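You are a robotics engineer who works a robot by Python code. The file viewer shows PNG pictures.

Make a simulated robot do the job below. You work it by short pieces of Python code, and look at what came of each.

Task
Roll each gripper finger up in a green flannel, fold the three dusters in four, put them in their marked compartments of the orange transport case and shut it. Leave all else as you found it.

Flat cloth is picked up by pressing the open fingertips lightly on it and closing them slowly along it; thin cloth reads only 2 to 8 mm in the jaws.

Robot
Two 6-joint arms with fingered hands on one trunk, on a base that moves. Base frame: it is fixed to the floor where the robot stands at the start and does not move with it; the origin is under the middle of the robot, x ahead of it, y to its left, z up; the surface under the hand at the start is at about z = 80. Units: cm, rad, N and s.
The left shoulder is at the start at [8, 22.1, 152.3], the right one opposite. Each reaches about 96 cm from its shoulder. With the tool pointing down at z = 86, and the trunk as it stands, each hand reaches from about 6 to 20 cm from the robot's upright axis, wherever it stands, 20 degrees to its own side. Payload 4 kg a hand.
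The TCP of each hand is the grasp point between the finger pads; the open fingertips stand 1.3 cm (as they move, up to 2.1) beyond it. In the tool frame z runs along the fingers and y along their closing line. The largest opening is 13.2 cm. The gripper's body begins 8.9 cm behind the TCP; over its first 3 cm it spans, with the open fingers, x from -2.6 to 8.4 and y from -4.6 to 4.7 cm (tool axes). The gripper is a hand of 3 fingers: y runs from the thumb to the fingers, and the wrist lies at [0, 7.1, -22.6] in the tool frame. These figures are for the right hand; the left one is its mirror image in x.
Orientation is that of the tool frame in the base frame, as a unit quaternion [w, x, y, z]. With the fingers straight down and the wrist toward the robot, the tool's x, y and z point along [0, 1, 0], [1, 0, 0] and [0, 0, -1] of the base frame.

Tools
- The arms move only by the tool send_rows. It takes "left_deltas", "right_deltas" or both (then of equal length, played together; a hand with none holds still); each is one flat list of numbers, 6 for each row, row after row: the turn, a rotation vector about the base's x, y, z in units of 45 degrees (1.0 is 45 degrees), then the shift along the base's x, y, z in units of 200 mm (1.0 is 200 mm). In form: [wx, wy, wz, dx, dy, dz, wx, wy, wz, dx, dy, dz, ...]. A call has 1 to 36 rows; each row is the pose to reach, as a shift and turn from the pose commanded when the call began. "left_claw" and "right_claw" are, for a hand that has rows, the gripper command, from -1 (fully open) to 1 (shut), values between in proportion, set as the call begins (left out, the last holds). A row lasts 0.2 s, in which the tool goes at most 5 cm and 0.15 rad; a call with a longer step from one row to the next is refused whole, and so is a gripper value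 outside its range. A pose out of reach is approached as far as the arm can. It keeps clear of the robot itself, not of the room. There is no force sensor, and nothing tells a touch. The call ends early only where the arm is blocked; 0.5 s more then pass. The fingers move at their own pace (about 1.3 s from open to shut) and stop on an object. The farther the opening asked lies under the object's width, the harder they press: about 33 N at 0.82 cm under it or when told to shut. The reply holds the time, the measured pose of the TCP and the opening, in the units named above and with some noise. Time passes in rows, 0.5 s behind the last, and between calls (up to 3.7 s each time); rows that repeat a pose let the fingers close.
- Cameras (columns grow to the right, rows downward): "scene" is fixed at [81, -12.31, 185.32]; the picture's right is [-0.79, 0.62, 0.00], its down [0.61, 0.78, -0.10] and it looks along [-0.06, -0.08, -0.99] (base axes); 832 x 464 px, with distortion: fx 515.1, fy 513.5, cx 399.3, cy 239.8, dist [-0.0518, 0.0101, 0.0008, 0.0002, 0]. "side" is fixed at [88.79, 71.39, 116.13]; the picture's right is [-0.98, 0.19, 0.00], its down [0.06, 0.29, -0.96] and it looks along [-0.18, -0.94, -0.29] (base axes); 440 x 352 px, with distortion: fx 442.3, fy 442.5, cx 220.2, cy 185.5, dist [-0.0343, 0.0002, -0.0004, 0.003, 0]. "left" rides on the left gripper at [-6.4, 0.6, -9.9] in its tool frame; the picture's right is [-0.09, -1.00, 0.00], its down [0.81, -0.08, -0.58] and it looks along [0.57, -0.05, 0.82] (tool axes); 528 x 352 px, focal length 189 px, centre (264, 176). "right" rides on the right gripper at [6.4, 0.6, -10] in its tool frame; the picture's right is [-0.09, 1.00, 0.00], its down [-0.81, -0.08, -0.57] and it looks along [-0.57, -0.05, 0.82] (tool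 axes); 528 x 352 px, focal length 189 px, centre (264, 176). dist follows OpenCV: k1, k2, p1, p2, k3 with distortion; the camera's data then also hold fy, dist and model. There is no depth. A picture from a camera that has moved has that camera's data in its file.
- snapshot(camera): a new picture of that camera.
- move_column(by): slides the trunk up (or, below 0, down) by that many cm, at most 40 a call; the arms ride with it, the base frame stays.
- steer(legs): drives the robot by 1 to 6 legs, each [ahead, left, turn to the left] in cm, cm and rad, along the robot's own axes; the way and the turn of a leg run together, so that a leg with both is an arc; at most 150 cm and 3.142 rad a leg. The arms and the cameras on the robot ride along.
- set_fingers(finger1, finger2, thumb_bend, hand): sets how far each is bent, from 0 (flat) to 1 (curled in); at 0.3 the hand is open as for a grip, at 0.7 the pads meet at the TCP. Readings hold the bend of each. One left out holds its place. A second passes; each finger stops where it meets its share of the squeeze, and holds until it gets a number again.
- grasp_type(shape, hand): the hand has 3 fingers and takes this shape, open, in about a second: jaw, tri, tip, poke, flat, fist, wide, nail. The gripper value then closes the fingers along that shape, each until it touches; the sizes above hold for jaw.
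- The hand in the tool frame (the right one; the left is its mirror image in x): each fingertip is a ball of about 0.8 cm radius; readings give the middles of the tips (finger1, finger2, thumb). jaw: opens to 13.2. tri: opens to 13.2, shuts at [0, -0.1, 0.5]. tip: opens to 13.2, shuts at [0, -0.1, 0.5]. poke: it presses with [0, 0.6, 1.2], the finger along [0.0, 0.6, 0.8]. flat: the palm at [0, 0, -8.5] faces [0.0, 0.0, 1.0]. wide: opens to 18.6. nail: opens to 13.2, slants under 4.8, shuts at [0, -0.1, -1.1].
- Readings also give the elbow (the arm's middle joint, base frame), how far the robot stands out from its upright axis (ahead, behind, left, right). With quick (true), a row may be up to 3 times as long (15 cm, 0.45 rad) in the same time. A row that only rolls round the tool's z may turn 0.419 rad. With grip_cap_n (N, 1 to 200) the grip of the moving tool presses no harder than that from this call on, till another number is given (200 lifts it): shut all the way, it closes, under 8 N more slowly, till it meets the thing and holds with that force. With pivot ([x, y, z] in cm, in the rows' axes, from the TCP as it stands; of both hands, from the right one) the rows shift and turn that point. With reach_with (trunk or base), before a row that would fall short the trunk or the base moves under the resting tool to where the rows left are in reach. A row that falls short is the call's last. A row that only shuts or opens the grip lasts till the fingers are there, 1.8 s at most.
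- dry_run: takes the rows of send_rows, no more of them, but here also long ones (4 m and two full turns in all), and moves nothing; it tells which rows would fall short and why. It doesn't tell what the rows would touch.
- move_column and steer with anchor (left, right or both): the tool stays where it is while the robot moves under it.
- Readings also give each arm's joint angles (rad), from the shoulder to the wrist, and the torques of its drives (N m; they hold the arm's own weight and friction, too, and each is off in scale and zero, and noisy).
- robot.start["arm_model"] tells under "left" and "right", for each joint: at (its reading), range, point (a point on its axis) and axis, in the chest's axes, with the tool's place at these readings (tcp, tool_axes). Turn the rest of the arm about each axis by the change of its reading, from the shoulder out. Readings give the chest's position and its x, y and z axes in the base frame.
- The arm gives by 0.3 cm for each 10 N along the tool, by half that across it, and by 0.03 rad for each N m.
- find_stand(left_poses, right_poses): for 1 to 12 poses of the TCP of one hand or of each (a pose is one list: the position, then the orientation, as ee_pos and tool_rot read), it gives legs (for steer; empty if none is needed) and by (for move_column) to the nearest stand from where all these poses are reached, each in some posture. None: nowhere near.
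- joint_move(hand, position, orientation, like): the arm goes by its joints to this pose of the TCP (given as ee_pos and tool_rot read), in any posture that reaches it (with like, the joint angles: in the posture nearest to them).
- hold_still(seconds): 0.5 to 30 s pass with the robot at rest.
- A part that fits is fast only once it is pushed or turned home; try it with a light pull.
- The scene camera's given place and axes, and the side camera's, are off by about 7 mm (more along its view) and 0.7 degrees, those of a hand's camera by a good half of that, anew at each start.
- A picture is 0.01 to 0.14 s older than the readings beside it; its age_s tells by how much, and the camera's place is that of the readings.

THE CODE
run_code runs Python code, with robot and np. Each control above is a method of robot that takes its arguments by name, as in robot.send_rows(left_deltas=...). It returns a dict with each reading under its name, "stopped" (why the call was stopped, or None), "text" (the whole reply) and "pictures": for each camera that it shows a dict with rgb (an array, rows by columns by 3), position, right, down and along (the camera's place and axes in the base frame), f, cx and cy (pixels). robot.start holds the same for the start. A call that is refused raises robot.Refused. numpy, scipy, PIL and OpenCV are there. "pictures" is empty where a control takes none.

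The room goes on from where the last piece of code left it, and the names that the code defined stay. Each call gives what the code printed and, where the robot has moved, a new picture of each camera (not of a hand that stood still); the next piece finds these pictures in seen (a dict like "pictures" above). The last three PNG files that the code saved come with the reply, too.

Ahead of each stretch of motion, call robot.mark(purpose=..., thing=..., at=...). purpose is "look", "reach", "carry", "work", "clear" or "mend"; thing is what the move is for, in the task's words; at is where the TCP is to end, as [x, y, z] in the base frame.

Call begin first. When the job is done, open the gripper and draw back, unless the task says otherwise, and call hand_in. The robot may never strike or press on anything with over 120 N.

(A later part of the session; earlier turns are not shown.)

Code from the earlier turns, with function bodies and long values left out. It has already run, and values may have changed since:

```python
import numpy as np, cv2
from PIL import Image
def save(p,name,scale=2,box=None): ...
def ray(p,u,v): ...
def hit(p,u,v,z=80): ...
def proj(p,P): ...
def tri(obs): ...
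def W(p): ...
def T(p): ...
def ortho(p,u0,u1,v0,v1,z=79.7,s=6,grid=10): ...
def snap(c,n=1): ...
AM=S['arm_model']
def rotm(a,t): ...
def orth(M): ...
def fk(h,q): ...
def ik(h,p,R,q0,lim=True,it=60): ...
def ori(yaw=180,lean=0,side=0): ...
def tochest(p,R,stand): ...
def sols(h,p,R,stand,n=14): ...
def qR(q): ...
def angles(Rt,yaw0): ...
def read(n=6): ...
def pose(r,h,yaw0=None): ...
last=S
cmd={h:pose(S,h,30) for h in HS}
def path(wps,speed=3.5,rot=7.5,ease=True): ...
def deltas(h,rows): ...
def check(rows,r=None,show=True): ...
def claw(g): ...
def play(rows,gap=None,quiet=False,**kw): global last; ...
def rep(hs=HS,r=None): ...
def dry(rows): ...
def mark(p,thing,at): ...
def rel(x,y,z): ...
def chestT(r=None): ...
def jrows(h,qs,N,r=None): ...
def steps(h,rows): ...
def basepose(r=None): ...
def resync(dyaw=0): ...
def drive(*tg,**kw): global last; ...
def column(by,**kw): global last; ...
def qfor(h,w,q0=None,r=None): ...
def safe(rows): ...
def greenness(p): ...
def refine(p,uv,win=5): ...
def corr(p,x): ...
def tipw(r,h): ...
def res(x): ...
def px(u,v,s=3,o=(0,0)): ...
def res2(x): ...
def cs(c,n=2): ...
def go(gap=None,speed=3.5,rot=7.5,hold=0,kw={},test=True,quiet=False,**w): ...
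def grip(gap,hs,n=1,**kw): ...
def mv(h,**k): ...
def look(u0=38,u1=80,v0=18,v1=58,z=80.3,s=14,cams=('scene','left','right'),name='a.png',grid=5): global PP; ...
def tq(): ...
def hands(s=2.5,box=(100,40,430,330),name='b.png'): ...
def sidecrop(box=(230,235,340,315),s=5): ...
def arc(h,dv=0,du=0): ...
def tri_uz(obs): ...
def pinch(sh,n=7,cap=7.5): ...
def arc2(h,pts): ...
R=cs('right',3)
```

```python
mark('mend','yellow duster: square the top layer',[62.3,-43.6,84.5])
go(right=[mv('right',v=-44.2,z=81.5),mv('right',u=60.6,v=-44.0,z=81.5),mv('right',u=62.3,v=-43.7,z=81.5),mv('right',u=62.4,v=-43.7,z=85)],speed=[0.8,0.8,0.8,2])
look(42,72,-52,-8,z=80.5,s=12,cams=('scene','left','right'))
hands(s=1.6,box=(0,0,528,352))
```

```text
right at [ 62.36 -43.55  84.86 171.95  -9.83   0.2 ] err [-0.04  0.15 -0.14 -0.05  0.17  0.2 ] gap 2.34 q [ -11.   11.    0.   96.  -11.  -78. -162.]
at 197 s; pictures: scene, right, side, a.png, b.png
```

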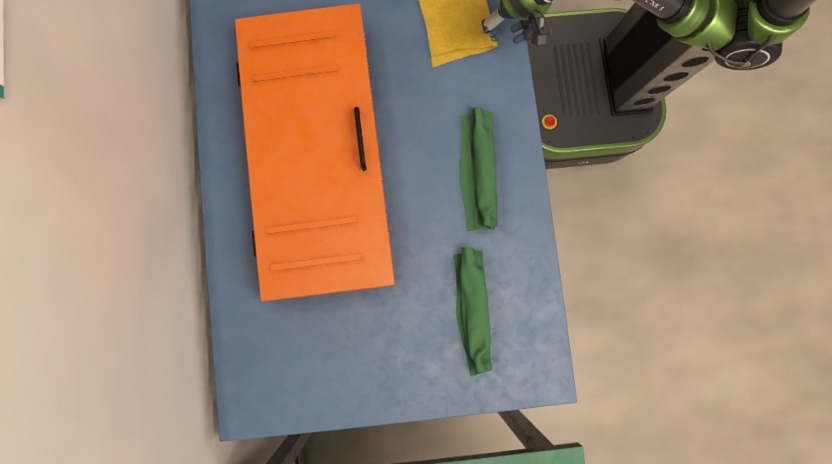

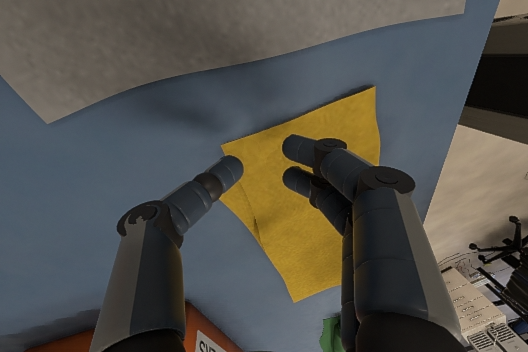

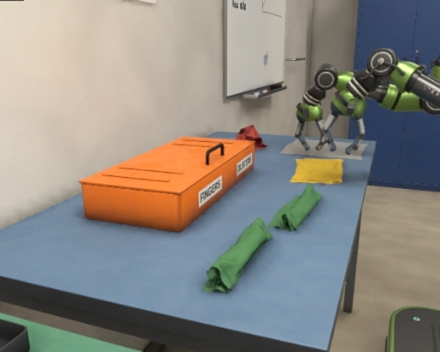

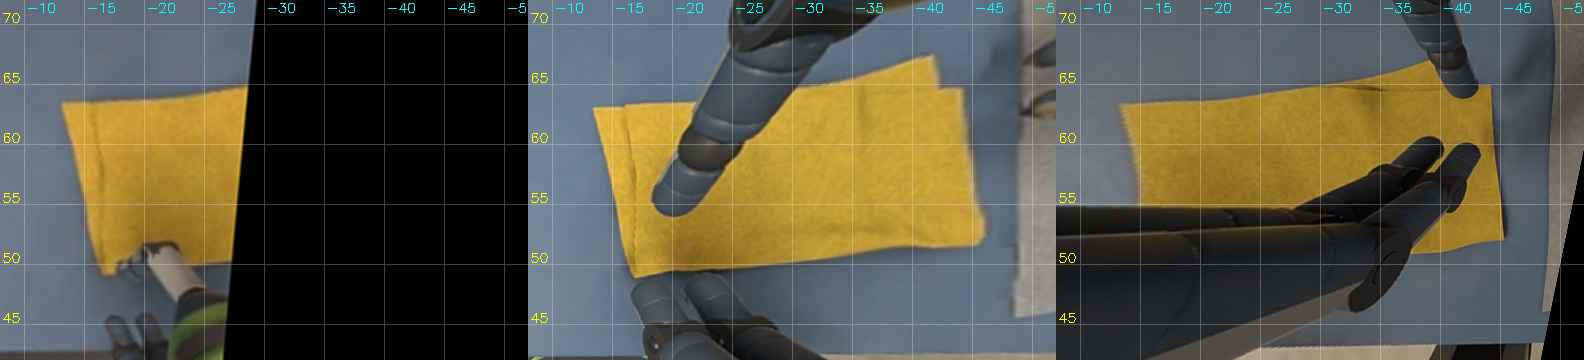

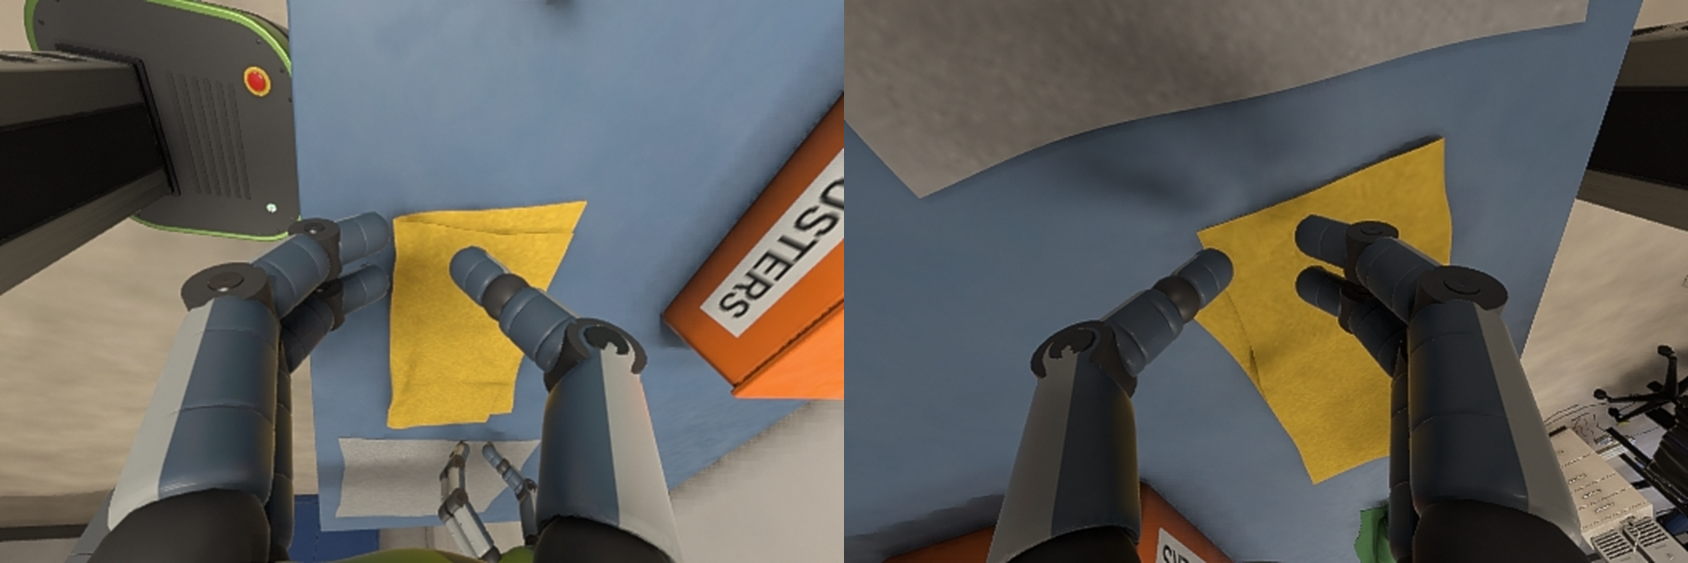

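```python
def along(c,ang,s):  # point at distance s along the direction (+v rotated by ang deg)
    a=np.radians(ang);return [c[0]-s*np.sin(a),c[1]+s*np.cos(a)]
c=(57.7,-29.9)
wl=[[55,-25,88,-115,2,0],[*c,84,-84,0,1.5],[*c,81.3,-82.5,0,1.5],[*c,98.5,-88,0,0]]
for sg,v0 in ((1,-27),(-1,-7)):
    lay=[[57.7,v0+sg*d,z,-90,0,sg*s] for d,z,s in ((0,98.5,0),(1.2,95,5),(5.2,90,14),(11.2,84.6,22),(16.2,82.2,27))]
    rows=path({'left':wl+lay});r=check(rows);print(r['left'][0][[-1]].round(),safe(rows))
print(np.degrees(AM['left']['range']).round())
```

```text
left 29 rows; err 14.88 at 19 qmin [ -36.  -12.    0.   71.  -50. -115. -155.] qmax [  0.  29.   0. 129. -13. -76. -58.] maxstep 9.0 elbow zmin 100.7 wrist umax 58.6
left hand would fall short: row 11, 12, 13, 14, 15, 16, 17, 18, 19, 20, 21, 22, 23, 24, 25 (row 11: joint 5 at its end (1 is at the shoulder); short by 0.5 cm and 0.052 rad; another posture of the arm reaches the last pose; with reach_with the robot looks for a place from which the rows are in reach)
left fingertips at the last pose, as now bent (base frame): [[40.9, -40.9, 82.7], [42.9, -42.1, 82.7], [43.9, -38.4, 81.0]]
[[   0.    7.    0.   95.  -13. -102.  -93.]] False
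left 35 rows; err 14.82 at 19 qmin [ -38.  -12.    0.   57.  -60. -115. -155.] qmax [-10.  29.   0. 129. -19. -76. -58.] maxstep 10.0 elbow zmin 100.7 wrist umax 58.6
left hand would fall short: row 11, 12, 13, 14, 15, 16, 17, 18, 19, 20, 21, 22, 23, 24, 25, 26, 27, 28, 29, 30, 31, 32, 33, 34, 35 (row 11: joint 5 at its end (1 is at the shoulder); short by 0.6 cm and 0.052 rad; no clear posture reaches the last pose from here; it does with the base 0.0 cm ahead and -10.0 to the left; it does with the tool turned by [-0.244, -0.035, -0.087] rad about the base axes; with reach_with the robot looks for a place from which the rows are in reach)
left fingertips at the last pose, as now bent (base frame): [[34.5, -50.9, 80.8], [36.5, -52.2, 80.9], [37.5, -48.5, 82.9]]
[[ -38.   27.    0.   57.  -58. -115.  -67.]] False
[[-107.  107.]
 [ -66.  124.]
 [   0.    0.]
 [   2.  147.]
 [-164.  164.]
 [-115.  115.]
 [-172.  172.]]
at 197 s; pictures: scene, side
```

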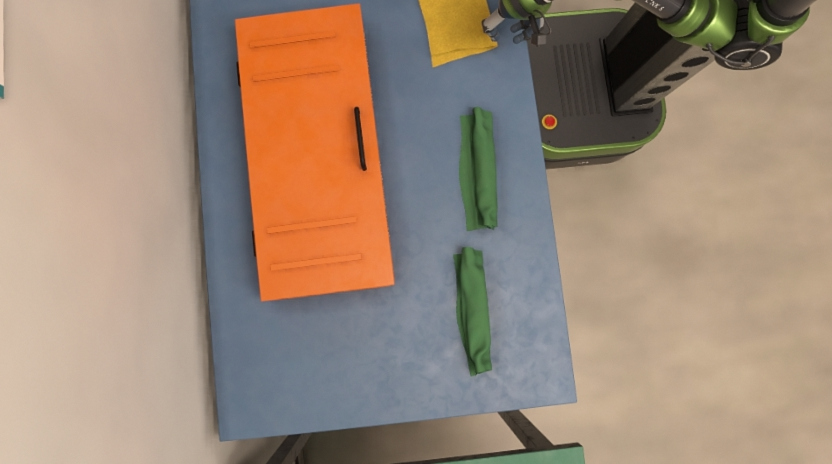

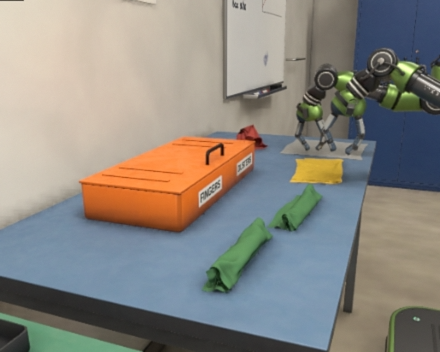

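```python
def feas(h,wps,stand,q=None,n=3,show=True):
    q=np.array(last[h+'_joint angles'],float) if q is None else q
    A=np.array(wps,float);Q=[];E=[];EL=[]
    pts=[A[0]]+[a+(b-a)*f for a,b in zip(A[:-1],A[1:]) for f in np.arange(1,n+1)/n]
    for w in pts:
        pc,Rc=tochest(w[:3],ori(*w[3:]),stand)
        q,e=ik(h,pc,Rc,q);Q.append(q);E.append(e)
    Q=np.degrees(Q)
    if show:print(h,stand,'err',round(max(E),2),'at',round(np.argmax(E)/n,1),'qmin',Q.min(0).round(),'qmax',Q.max(0).round())
    return max(E),Q
for zc in (142,146,150,154):
  for sg,v0 in ((1,-27),(-1,-7)):
    lay=[[57.7,v0+sg*d,z,-90,0,sg*s] for d,z,s in ((0,98.5,0),(1.2,95,5),(5.2,90,14),(11.2,84.6,22),(16.2,82.2,27))]
    feas('left',[cmd['left']]+wl+lay,(7.18,-29.42,0,zc))
print(T(last['chest position']))
```

```text
left (7.18, -29.42, 0, 142) err 12.3 at 4.0 qmin [ -36.  -16.    0.   65.  -46. -115. -158.] qmax [  1.  26.   0. 126. -13. -67. -54.]
left (7.18, -29.42, 0, 142) err 12.3 at 4.0 qmin [ -37.  -16.    0.   48.  -57. -115. -158.] qmax [ -9.  28.   0. 126. -16. -67. -54.]
left (7.18, -29.42, 0, 146) err 9.1 at 4.0 qmin [ -35.  -17.    0.   55.  -43. -115. -156.] qmax [  1.  25.   0. 120. -13. -61. -50.]
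left (7.18, -29.42, 0, 146) err 9.1 at 4.0 qmin [ -37.  -17.    0.   30.  -55. -115. -156.] qmax [ -9.  34.   0. 120. -16. -61. -50.]
left (7.18, -29.42, 0, 150) err 5.72 at 4.0 qmin [ -35.  -17.    0.   42.  -41. -115. -154.] qmax [  1.  28.   0. 113. -13. -54. -46.]
left (7.18, -29.42, 0, 150) err 5.72 at 4.0 qmin [ -37.  -17.    0.   16.  -52. -115. -154.] qmax [ -9.  39.   0. 113. -18. -54. -43.]
left (7.18, -29.42, 0, 154) err 122.33 at 3.3 qmin [ -40.  -17.    0.    2.  -99.  -98. -151.] qmax [-16. 124.   0. 106. -19. -48. 172.]
left (7.18, -29.42, 0, 154) err 122.33 at 3.3 qmin [ -40.  -17.    0.    2.  -99.  -98. -151.] qmax [-16. 124.   0. 106. -19. -48. 172.]
[  7.44 -29.14 138.33]
at 197 s; pictures: none, as the robot has not moved
```

```python
q0=np.radians([-10,20,0,70,-20,-95,-70])
for bu,bv in ((7.2,-29.4),(7,-45),(7,-55),(7,-64),(12,-50),(16,-45),(20,-30),(25,-30)):
  for zc in (146,150,154,158,162):
    out=[]
    for z in (81.3,90,94,98.5):
        pc,Rc=tochest([57.7,-29.9,z],ori(-83,0,0),(bu,bv,0,zc));q,e=ik('left',pc,Rc,q0,it=150);out.append((round(e,1),int(np.degrees(q[3])),int(np.degrees(q[5]))))
    if out[0][0]<0.2:print(bu,bv,zc,out)
```

```text
7.2 -29.4 146 [(np.float64(0.0), 53, -106), (np.float64(3.3), 72, -115), (np.float64(7.0), 79, -115), (np.float64(11.0), 85, -115)]
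7.2 -29.4 150 [(np.float64(0.0), 40, -97), (np.float64(0.0), 65, -114), (np.float64(3.3), 72, -115), (np.float64(7.4), 79, -115)]
7 -45 146 [(np.float64(0.0), 72, -102), (np.float64(0.0), 88, -113), (np.float64(2.5), 94, -115), (np.float64(6.0), 99, -115)]
7 -45 150 [(np.float64(0.0), 63, -96), (np.float64(0.0), 81, -108), (np.float64(0.0), 88, -113), (np.float64(2.9), 94, -115)]
7 -45 154 [(np.float64(0.0), 51, -88), (np.float64(0.0), 74, -103), (np.float64(0.0), 81, -108), (np.float64(0.0), 89, -114)]
7 -45 158 [(np.float64(0.0), 32, -79), (np.float64(0.0), 65, -97), (np.float64(0.0), 74, -103), (np.float64(0.0), 82, -109)]
7 -55 146 [(np.float64(0.0), 77, -95), (np.float64(0.0), 92, -106), (np.float64(0.0), 98, -111), (np.float64(1.1), 103, -115)]
7 -55 150 [(np.float64(0.0), 68, -89), (np.float64(0.0), 86, -101), (np.float64(0.0), 92, -106), (np.float64(0.0), 98, -112)]
7 -55 154 [(np.float64(0.0), 57, -83), (np.float64(0.0), 78, -96), (np.float64(0.0), 86, -101), (np.float64(0.0), 93, -107)]
7 -55 158 [(np.float64(0.0), 42, -75), (np.float64(0.0), 69, -90), (np.float64(0.0), 78, -96), (np.float64(0.0), 86, -102)]
7 -64 146 [(np.float64(0.0), 77, -87), (np.float64(0.0), 92, -98), (np.float64(0.0), 97, -103), (np.float64(0.0), 103, -109)]
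7 -64 150 [(np.float64(0.0), 68, -82), (np.float64(0.0), 85, -93), (np.float64(0.0), 92, -98), (np.float64(0.0), 98, -104)]
7 -64 154 [(np.float64(0.0), 57, -75), (np.float64(0.0), 78, -88), (np.float64(0.0), 85, -93), (np.float64(0.0), 93, -99)]
7 -64 158 [(np.float64(0.0), 41, -68), (np.float64(0.0), 69, -83), (np.float64(0.0), 78, -88), (np.float64(0.0), 86, -94)]
12 -50 146 [(np.float64(0.0), 85, -101), (np.float64(0.0), 100, -112), (np.float64(1.7), 105, -115), (np.float64(5.3), 111, -115)]
12 -50 150 [(np.float64(0.0), 77, -95), (np.float64(0.0), 93, -107), (np.float64(0.0), 100, -112), (np.float64(2.1), 106, -115)]
12 -50 154 [(np.float64(0.0), 67, -89), (np.float64(0.0), 86, -102), (np.float64(0.0), 93, -107), (np.float64(0.0), 100, -113)]
12 -50 158 [(np.float64(0.0), 55, -83), (np.float64(0.0), 78, -96), (np.float64(0.0), 86, -102), (np.float64(0.0), 94, -108)]
12 -50 162 [(np.float64(0.0), 37, -74), (np.float64(0.0), 69, -90), (np.float64(0.0), 78, -96), (np.float64(0.0), 87, -103)]
16 -45 146 [(np.float64(0.0), 89, -107), (np.float64(2.4), 104, -115), (np.float64(5.9), 109, -115), (np.float64(9.9), 115, -115)]
16 -45 150 [(np.float64(0.0), 81, -101), (np.float64(0.0), 97, -113), (np.float64(2.4), 104, -115), (np.float64(6.4), 110, -115)]
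16 -45 154 [(np.float64(0.0), 71, -95), (np.float64(0.0), 90, -108), (np.float64(0.0), 97, -113), (np.float64(2.9), 104, -115)]
16 -45 158 [(np.float64(0.0), 60, -88), (np.float64(0.0), 82, -102), (np.float64(0.0), 90, -108), (np.float64(0.0), 98, -114)]
16 -45 162 [(np.float64(0.0), 45, -80), (np.float64(0.0), 73, -96), (np.float64(0.0), 82, -102), (np.float64(0.0), 91, -108)]
20 -30 150 [(np.float64(0.0), 71, -110), (np.float64(6.6), 89, -115), (np.float64(10.9), 96, -115), (np.float64(15.8), 103, -115)]
20 -30 154 [(np.float64(0.0), 61, -103), (np.float64(2.4), 81, -115), (np.float64(6.6), 89, -115), (np.float64(11.4), 97, -115)]
20 -30 158 [(np.float64(0.0), 47, -95), (np.float64(0.0), 73, -112), (np.float64(2.4), 81, -115), (np.float64(7.1), 90, -115)]
20 -30 162 [(np.float64(0.0), 21, -81), (np.float64(0.0), 63, -105), (np.float64(0.0), 73, -112), (np.float64(2.9), 82, -115)]
25 -30 150 [(np.float64(0.0), 78, -114), (np.float64(9.1), 96, -115), (np.float64(13.8), 103, -115), (np.float64(19.3), 110, -115)]
25 -30 154 [(np.float64(0.0), 69, -107), (np.float64(4.6), 88, -115), (np.float64(9.1), 96, -115), (np.float64(14.4), 104, -115)]
25 -30 158 [(np.float64(0.0), 57, -99), (np.float64(0.3), 80, -115), (np.float64(4.6), 88, -115), (np.float64(9.6), 97, -115)]
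25 -30 162 [(np.float64(0.0), 40, -89), (np.float64(0.0), 70, -108), (np.float64(0.3), 80, -115), (np.float64(5.2), 89, -115)]
at 197 s; pictures: none, as the robot has not moved
```

```python
for zc in (146,148,150):
  for bv in (-62,-64):
    lay=[[57.7,-27+d,z,-90,0,s] for d,z,s in ((0,98.5,0),(1.2,95,5),(5.2,90,14),(11.2,84.6,22),(16.2,82.2,27))]
    feas('left',[[50,-14+bv+29.4,91+zc-138.3,-175,5,0]]+wl+lay,(7,bv,0,zc))
  # grey first fold
  for h,vv,yw in (('left',-54.5,-178),('right',-73.5,178)):
    feas(h,[[60.6,vv,81.2,yw,-1.5,0],[66.5,vv,98.5,yw,0,0],[61.3,vv,90,yw,14,0],[50.3,vv,82.2,yw,27,0]],(7,-64,0,zc))
```

```text
left (7, -62, 0, 146) err 0.02 at 0.3 qmin [ -16.  -14.    0.   53.  -43. -108. -160.] qmax [ 38.  28.   0. 130. -11. -72. -86.]
left (7, -64, 0, 146) err 0.02 at 1.0 qmin [ -16.  -14.    0.   49.  -42. -106. -160.] qmax [ 39.  30.   0. 130. -11. -71. -88.]
left (7, -64, 0, 146) err 0.02 at 2.3 qmin [ -35.  -21.    0.   83.  -67.  -75. -163.] qmax [ -16.   15.    0.  103.  -12.  -36. -101.]
right (7, -64, 0, 146) err 0.02 at 2.3 qmin [ -34.  -21.    0.   83.  -67.  -75. -163.] qmax [ -16.   15.    0.  103.  -12.  -36. -101.]
left (7, -62, 0, 148) err 0.02 at 1.0 qmin [ -16.  -14.    0.   47.  -42. -106. -160.] qmax [ 38.  29.   0. 130. -11. -69. -84.]
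left (7, -64, 0, 148) err 0.02 at 3.0 qmin [ -16.  -14.    0.   42.  -41. -104. -160.] qmax [ 39.  32.   0. 130. -11. -66. -86.]
left (7, -64, 0, 148) err 0.01 at 0.0 qmin [ -35.  -20.    0.   79.  -71.  -72. -162.] qmax [-16.  14.   0. 100. -12. -35. -96.]
right (7, -64, 0, 148) err 0.01 at 0.0 qmin [ -34.  -20.    0.   79.  -71.  -72. -162.] qmax [-16.  14.   0. 100. -12. -35. -96.]
left (7, -62, 0, 150) err 0.02 at 3.0 qmin [ -16.  -14.    0.   40.  -41. -103. -160.] qmax [ 38.  31.   0. 130. -12. -64. -81.]
left (7, -64, 0, 150) err 0.02 at 3.0 qmin [ -16.  -14.    0.   33.  -41. -102. -160.] qmax [ 39.  35.   0. 130. -12. -61. -83.]
left (7, -64, 0, 150) err 0.01 at 2.0 qmin [ -35.  -19.    0.   74.  -75.  -69. -161.] qmax [-16.  13.   0.  96. -12. -33. -91.]
right (7, -64, 0, 150) err 0.01 at 2.0 qmin [ -34.  -19.    0.   74.  -75.  -69. -162.] qmax [-16.  13.   0.  96. -12. -33. -91.]
at 197 s; pictures: none, as the robot has not moved
```

```python
mark('reach','yellow duster: centre line for the second fold',[57.7,-29.9,86])
column(7.7)
drive((7,-64))
print(cmd)
go(left=[[55,-36,93,-120,2,0],[57.7,-29.9,86,-83,0,1.5]],gap=3.6)
look(42,72,-52,-8,z=80.5,s=12,cams=('scene','left','right'))
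hands(s=1.6,box=(0,0,528,352))
```

```text
None chest [  7.39 -29.19 146.02]
[[-0.2039113478600135, -34.59277777552633, -0.001741348394168285]] None base [  6.82 -63.79  -0.01]
left at [  49.53  -48.28   98.68 -175.07    5.18    0.14] err [0. 0. 0. 0. 0. 0.] gap 2.38 q [ -16.  -15.    0.  131.  -15.  -74. -160.]
right at [ 62.13 -77.9   92.57 171.96  -9.8    0.36] err [0. 0. 0. 0. 0. 0.] gap 2.35 q [ -11.   11.    0.   96.  -11.  -78. -162.]
{'left': array([  49.53,  -48.28,   98.68, -175.07,    5.18,    0.14]), 'right': array([ 62.13, -77.9 ,  92.57, 171.96,  -9.8 ,   0.36])}
left at [ 57.9  -30.12  86.06 -82.99  -0.29   1.56] err [ 0.2  -0.22  0.06  0.01 -0.29  0.06] gap 3.53 q [  6.   9.   0.  87. -39. -95. -93.]
at 204 s; pictures: scene, right, left, side, a.png, b.png
```

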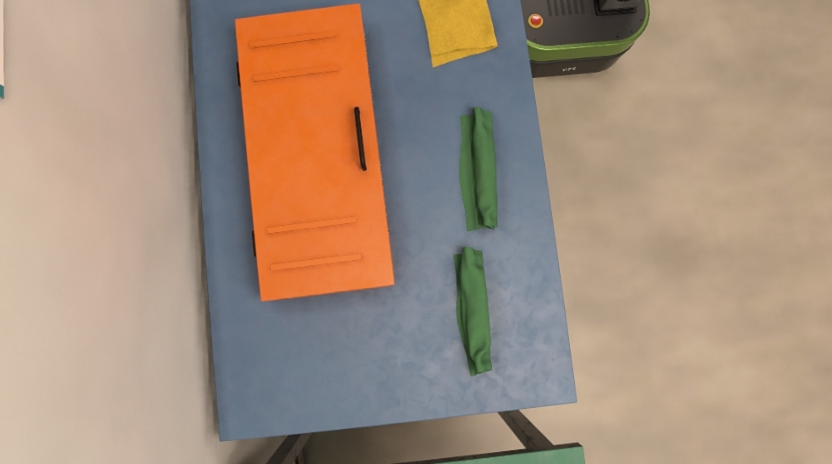

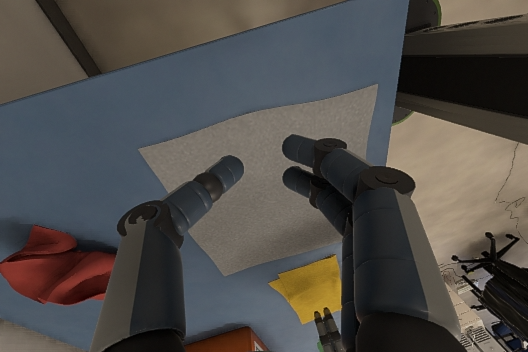

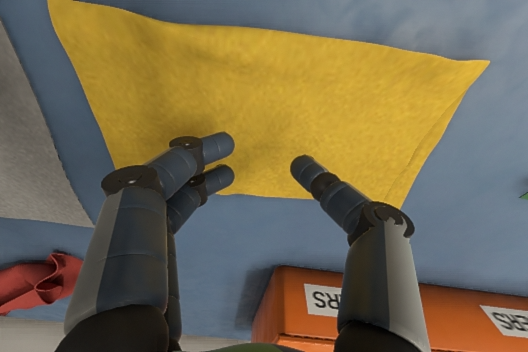

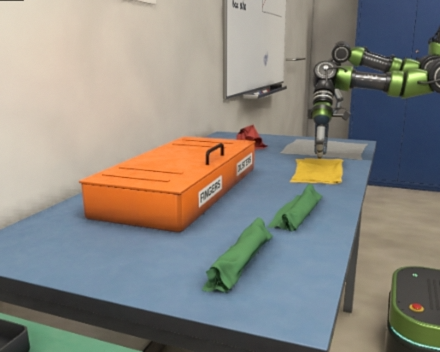

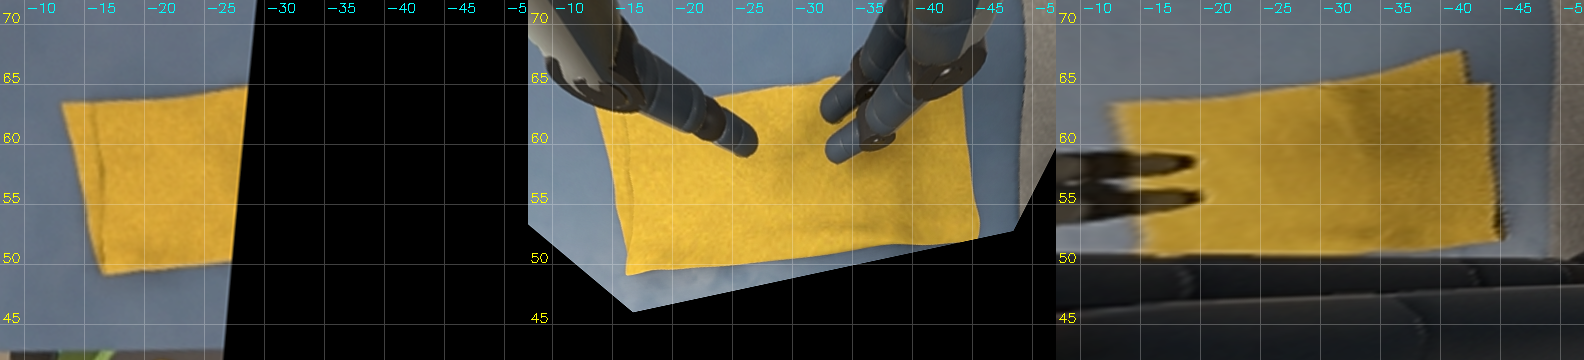

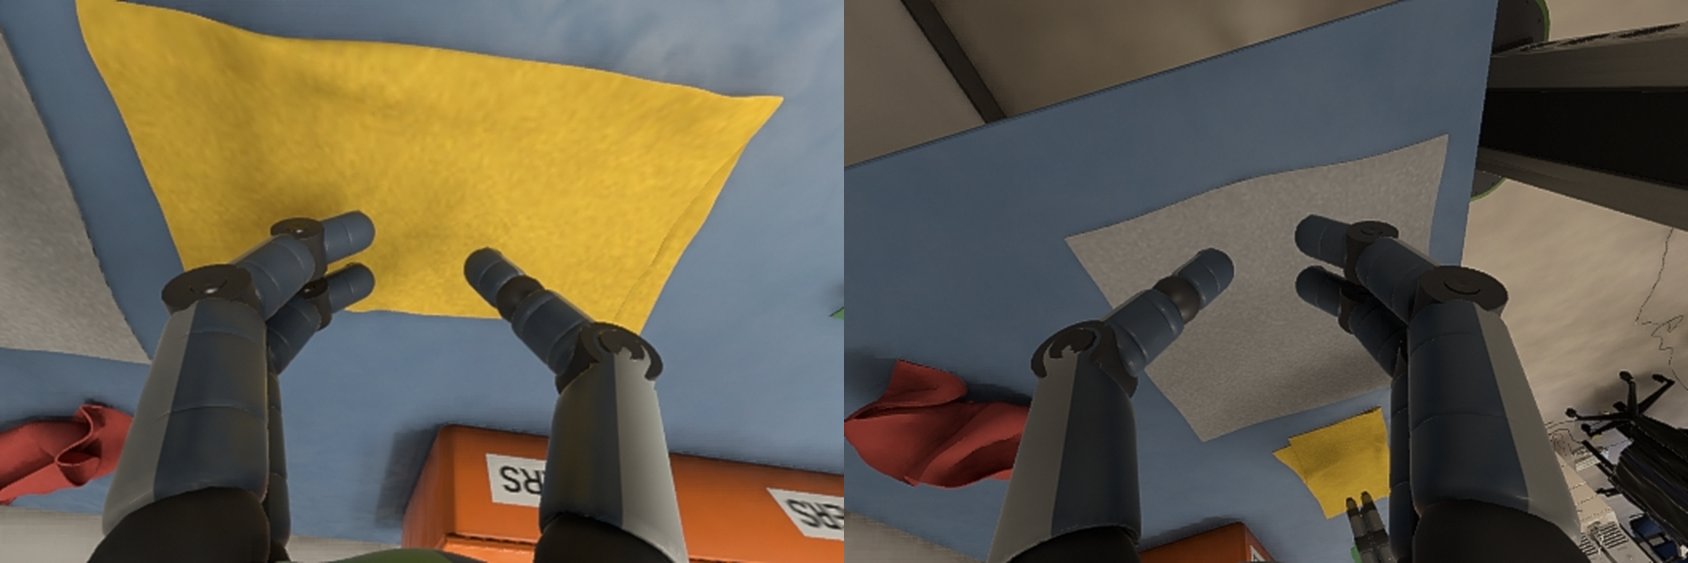

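```python
mark('work','yellow duster: second fold',[57.7,-29.7,98.5])
go(left=[mv('left',u=57.6,v=-29.65,z=82.3,yaw=-82.5),mv('left',u=57.6,v=-29.65,z=81.3,yaw=-82.5)],speed=[2,0.7],hold=1)
tq()
grip(0,['left'],n=6,grip_cap_n=7.5)
go(left=[mv('left',z=82.3),mv('left',z=86,side=0)],speed=[0.5,1.5],kw={'grip_cap_n':15})
hands(s=1.6,box=(0,0,528,352));sidecrop((270,110,380,200),7)
```

```text
left at [ 57.71 -29.87  81.56 -82.41  -0.26   1.31] err [ 0.11 -0.22  0.26  0.09 -0.26 -0.19] gap 3.58 q [  7.   9.   0.  78. -39. -89. -88.]
tq [0.35 6.9  0.15 9.4  0.07 0.35 0.31] [-1.08 13.78 -0.38  4.5  -0.15  0.35  0.11]
tips [-1.23  2.57  0.6   1.17  2.6   0.49  0.01 -2.71  0.43] [ 1.24  1.94  0.5  -1.21  1.94  0.59 -0.07 -2.22  0.43]
left at [ 57.73 -29.81  81.65 -82.54  -0.22   1.42] err [ 0.13 -0.16  0.35 -0.04 -0.22 -0.08] gap 0.0 q [  7.   9.   0.  78. -39. -89. -88.]
left at [ 57.5  -29.82  86.02 -82.52  -0.22   0.08] err [-0.1  -0.17  0.02 -0.02 -0.22  0.08] gap 0.0 q [  6.   8.   0.  87. -40. -95. -92.]
at 209 s; pictures: scene, left, side, b.png
```

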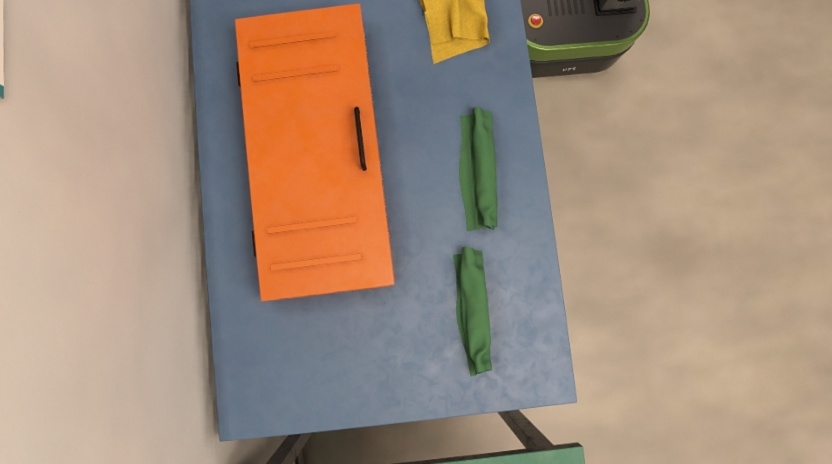

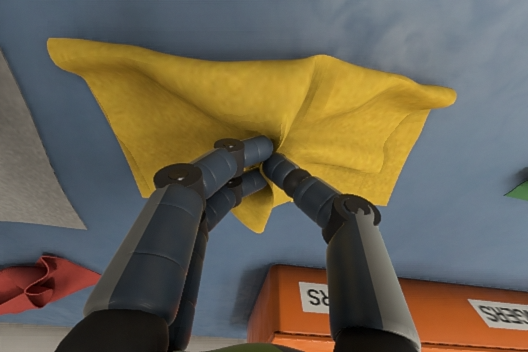

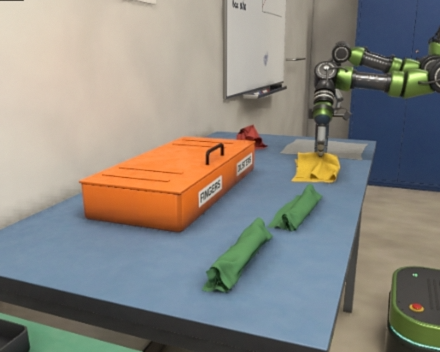

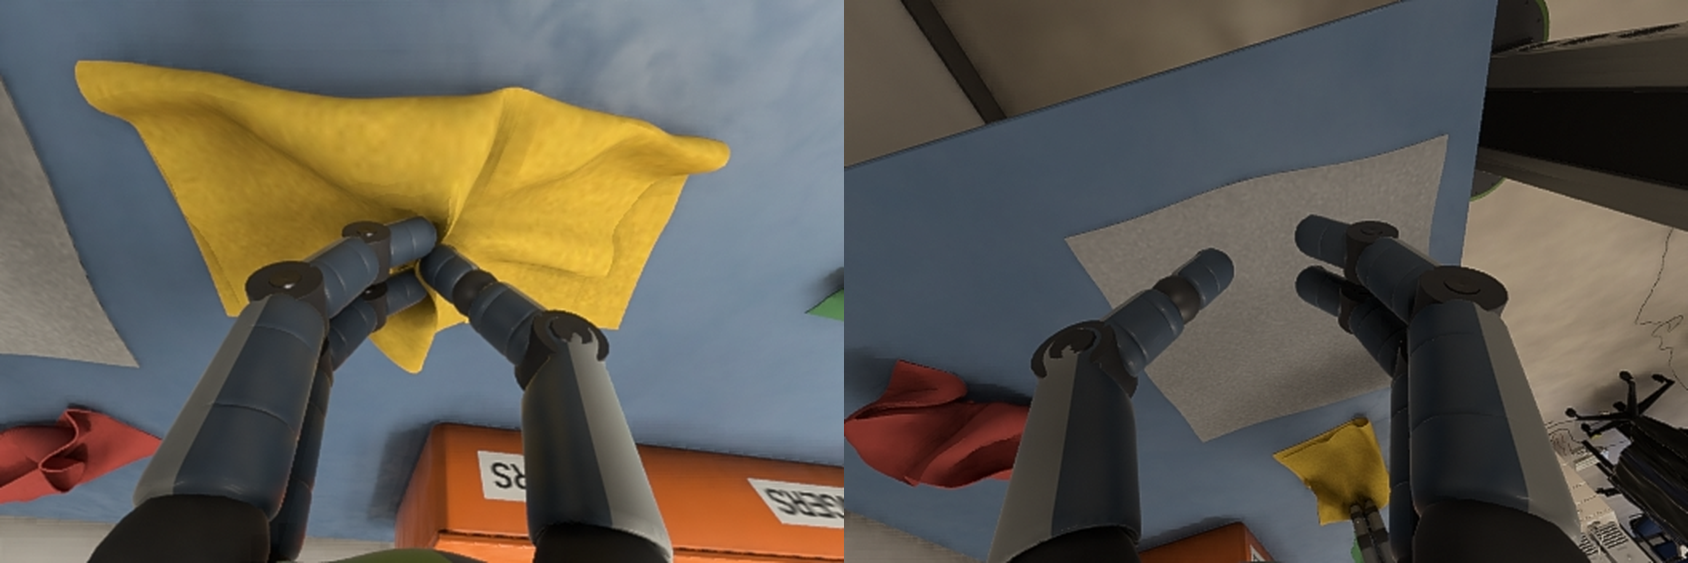

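```python
look(42,72,-52,-8,z=80.3,s=12,cams=('scene','left','right'))
p=snap('side',4);save(p,'c.png',8,(280,135,360,195))
p=snap('left',3);save(p,'d.png',3,(30,20,480,260))
```

```text
at 209 s; pictures: a.png, c.png, d.png
```

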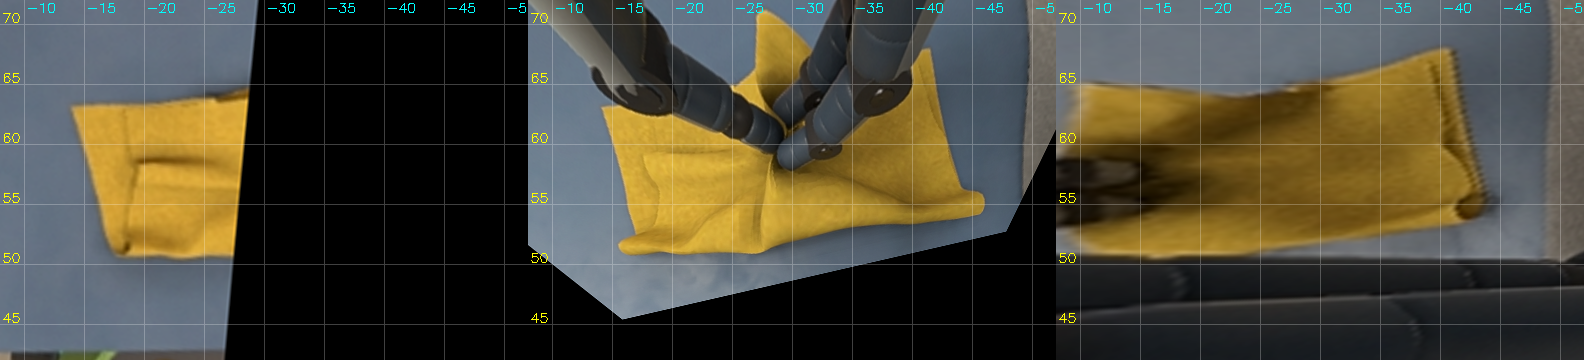

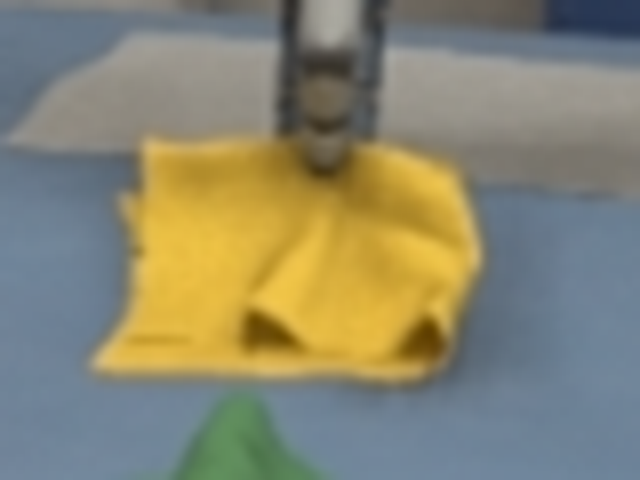

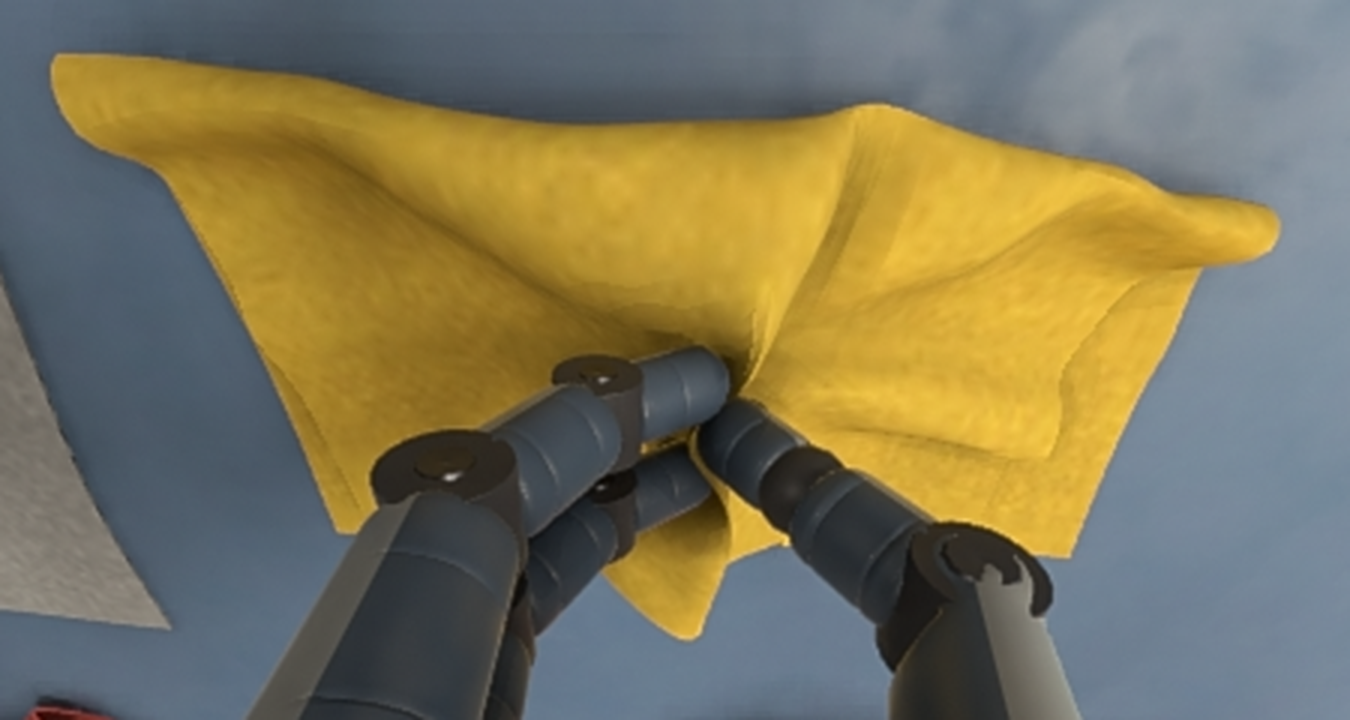

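```python
mark('mend','yellow duster: lay the top layer back, square',[57.9,-27.2,84])
go(left=[mv('left',u=57.7,v=-29.2,z=83.5,yaw=-81.5,side=1),mv('left',u=57.7,v=-28.8,z=81.45,yaw=-81,side=1.5)],speed=[1.3,0.8])
play({'left':np.array([mv('left',dv=1.0,du=-0.15),mv('left',dv=1.8,du=-0.28),mv('left',dv=1.8,du=-0.28)])},3.7)
go(left=[mv('left',z=84)],speed=1.5)
look(42,72,-52,-8,z=80.4,s=12,cams=('scene','left','right'))
p=snap('side',4);save(p,'c.png',8,(280,135,360,195))
p=snap('left',3);save(p,'d.png',2.5,(0,0,528,280))
```

```text
left at [ 57.86 -28.92  81.6  -81.13  -0.16   1.53] err [ 0.16 -0.12  0.15 -0.13 -0.16  0.03] gap 0.0 q [  8.  10.   0.  78. -39. -89. -88.]
left at [ 57.57 -27.28  81.47 -81.13  -0.16   1.53] err [ 0.15 -0.28  0.02 -0.13 -0.16  0.03] gap 3.94 q [ 10.  10.   0.  77. -39. -87. -90.]
left at [ 57.58 -27.17  84.13 -81.01  -0.16   1.53] err [ 0.16 -0.17  0.13 -0.01 -0.16  0.03] gap 3.6 q [ 10.   9.   0.  83. -39. -91. -93.]
at 213 s; pictures: scene, left, side, a.png, c.png, d.png
```

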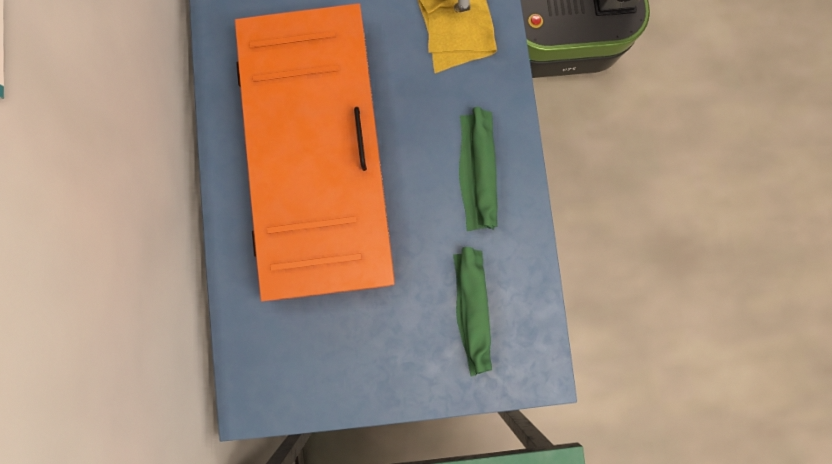

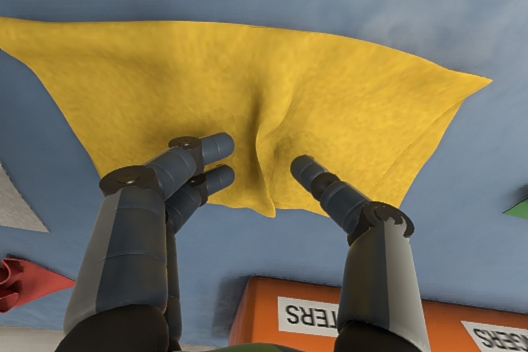

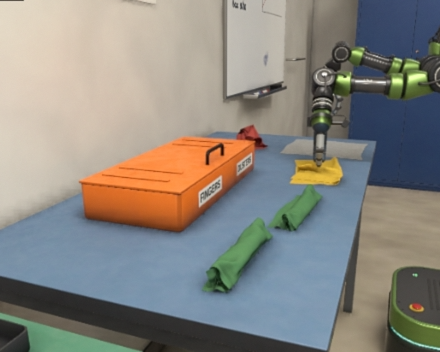

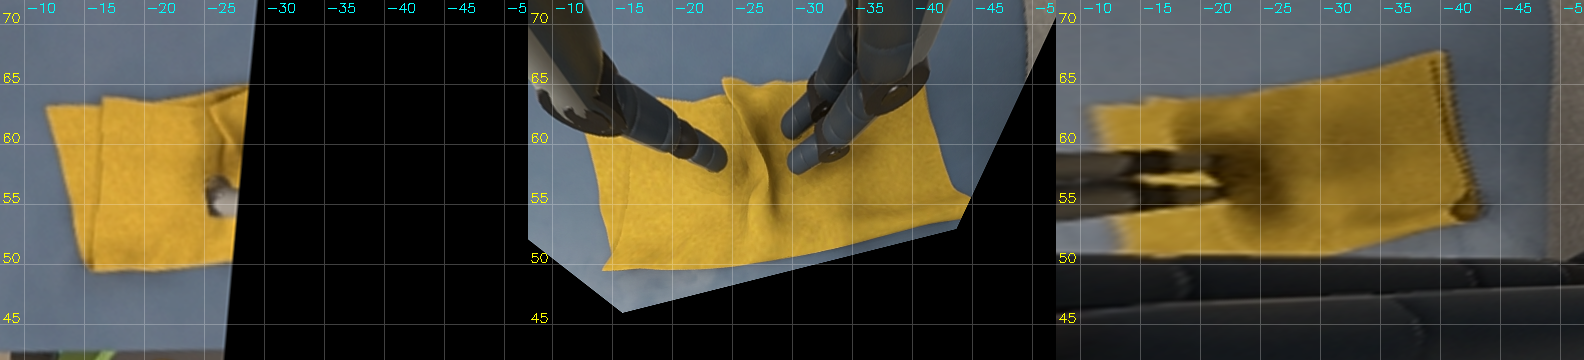

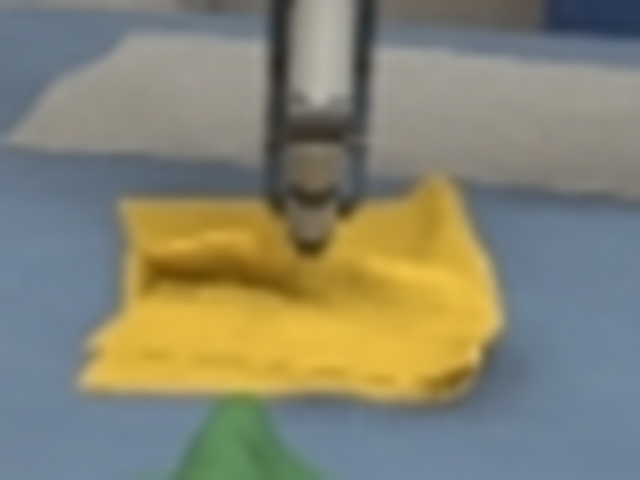

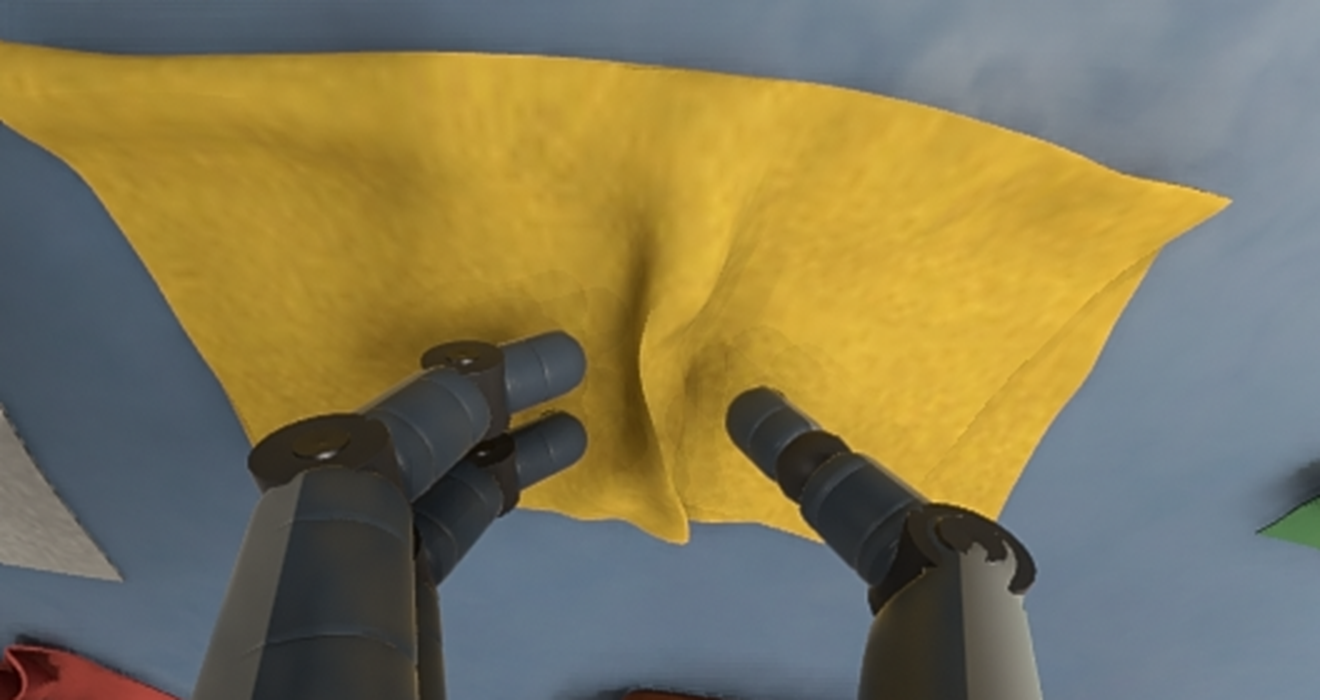

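```python
print([ (k,last[k]) for k in last if 'bend' in k])
go(left=[mv('left',u=59.6,v=-26.8,z=83),mv('left',u=59.8,v=-26.7,z=81.25)],speed=[1.5,0.7],hold=1);tq()
play({'left':np.array([mv('left',dv=1.0,du=-0.15),mv('left',dv=1.9,du=-0.3),mv('left',dv=1.9,du=-0.3)])},7.4);tq()
look(42,72,-52,-8,z=80.4,s=12,cams=('scene','left','right'))
p=snap('side',4);save(p,'c.png',8,(280,135,360,195))
p=snap('left',3);save(p,'d.png',2.5,(0,0,528,280))
```

```text
[('left_bend', [0.59, 0.59, 0.59]), ('right_bend', [0.63, 0.63, 0.63])]
left at [ 59.77 -26.91  81.67 -81.01  -0.28   1.21] err [-0.03 -0.21  0.42 -0.01 -0.28 -0.29] gap 3.7 q [ 10.  14.   0.  72. -39. -86. -89.]
tq [0.13 7.96 0.   8.07 0.34 0.79 0.4 ] [-0.94 14.1  -0.38  4.53 -0.14  0.34  0.1 ]
tips [-1.19  2.62  0.47  1.21  2.6   0.53  0.06 -2.63  0.39] [ 1.24  1.94  0.5  -1.21  1.94  0.59 -0.07 -2.22  0.43]
left at [ 59.56 -24.86  81.55 -81.13  -0.12   1.64] err [ 0.06 -0.06  0.3  -0.13 -0.12  0.14] gap 5.19 q [ 13.  14.   0.  72. -39. -85. -91.]
tq [ 1.17  6.99  0.12  9.7  -0.13  0.34  0.18] [-1.02 14.12 -0.41  4.55 -0.16  0.24  0.1 ]
tips [-1.16  2.92  0.4   1.19  3.6   0.52 -0.08 -3.28  0.32] [ 1.24  1.94  0.5  -1.21  1.94  0.59 -0.07 -2.22  0.43]
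at 217 s; pictures: scene, left, side, a.png, c.png, d.png
```

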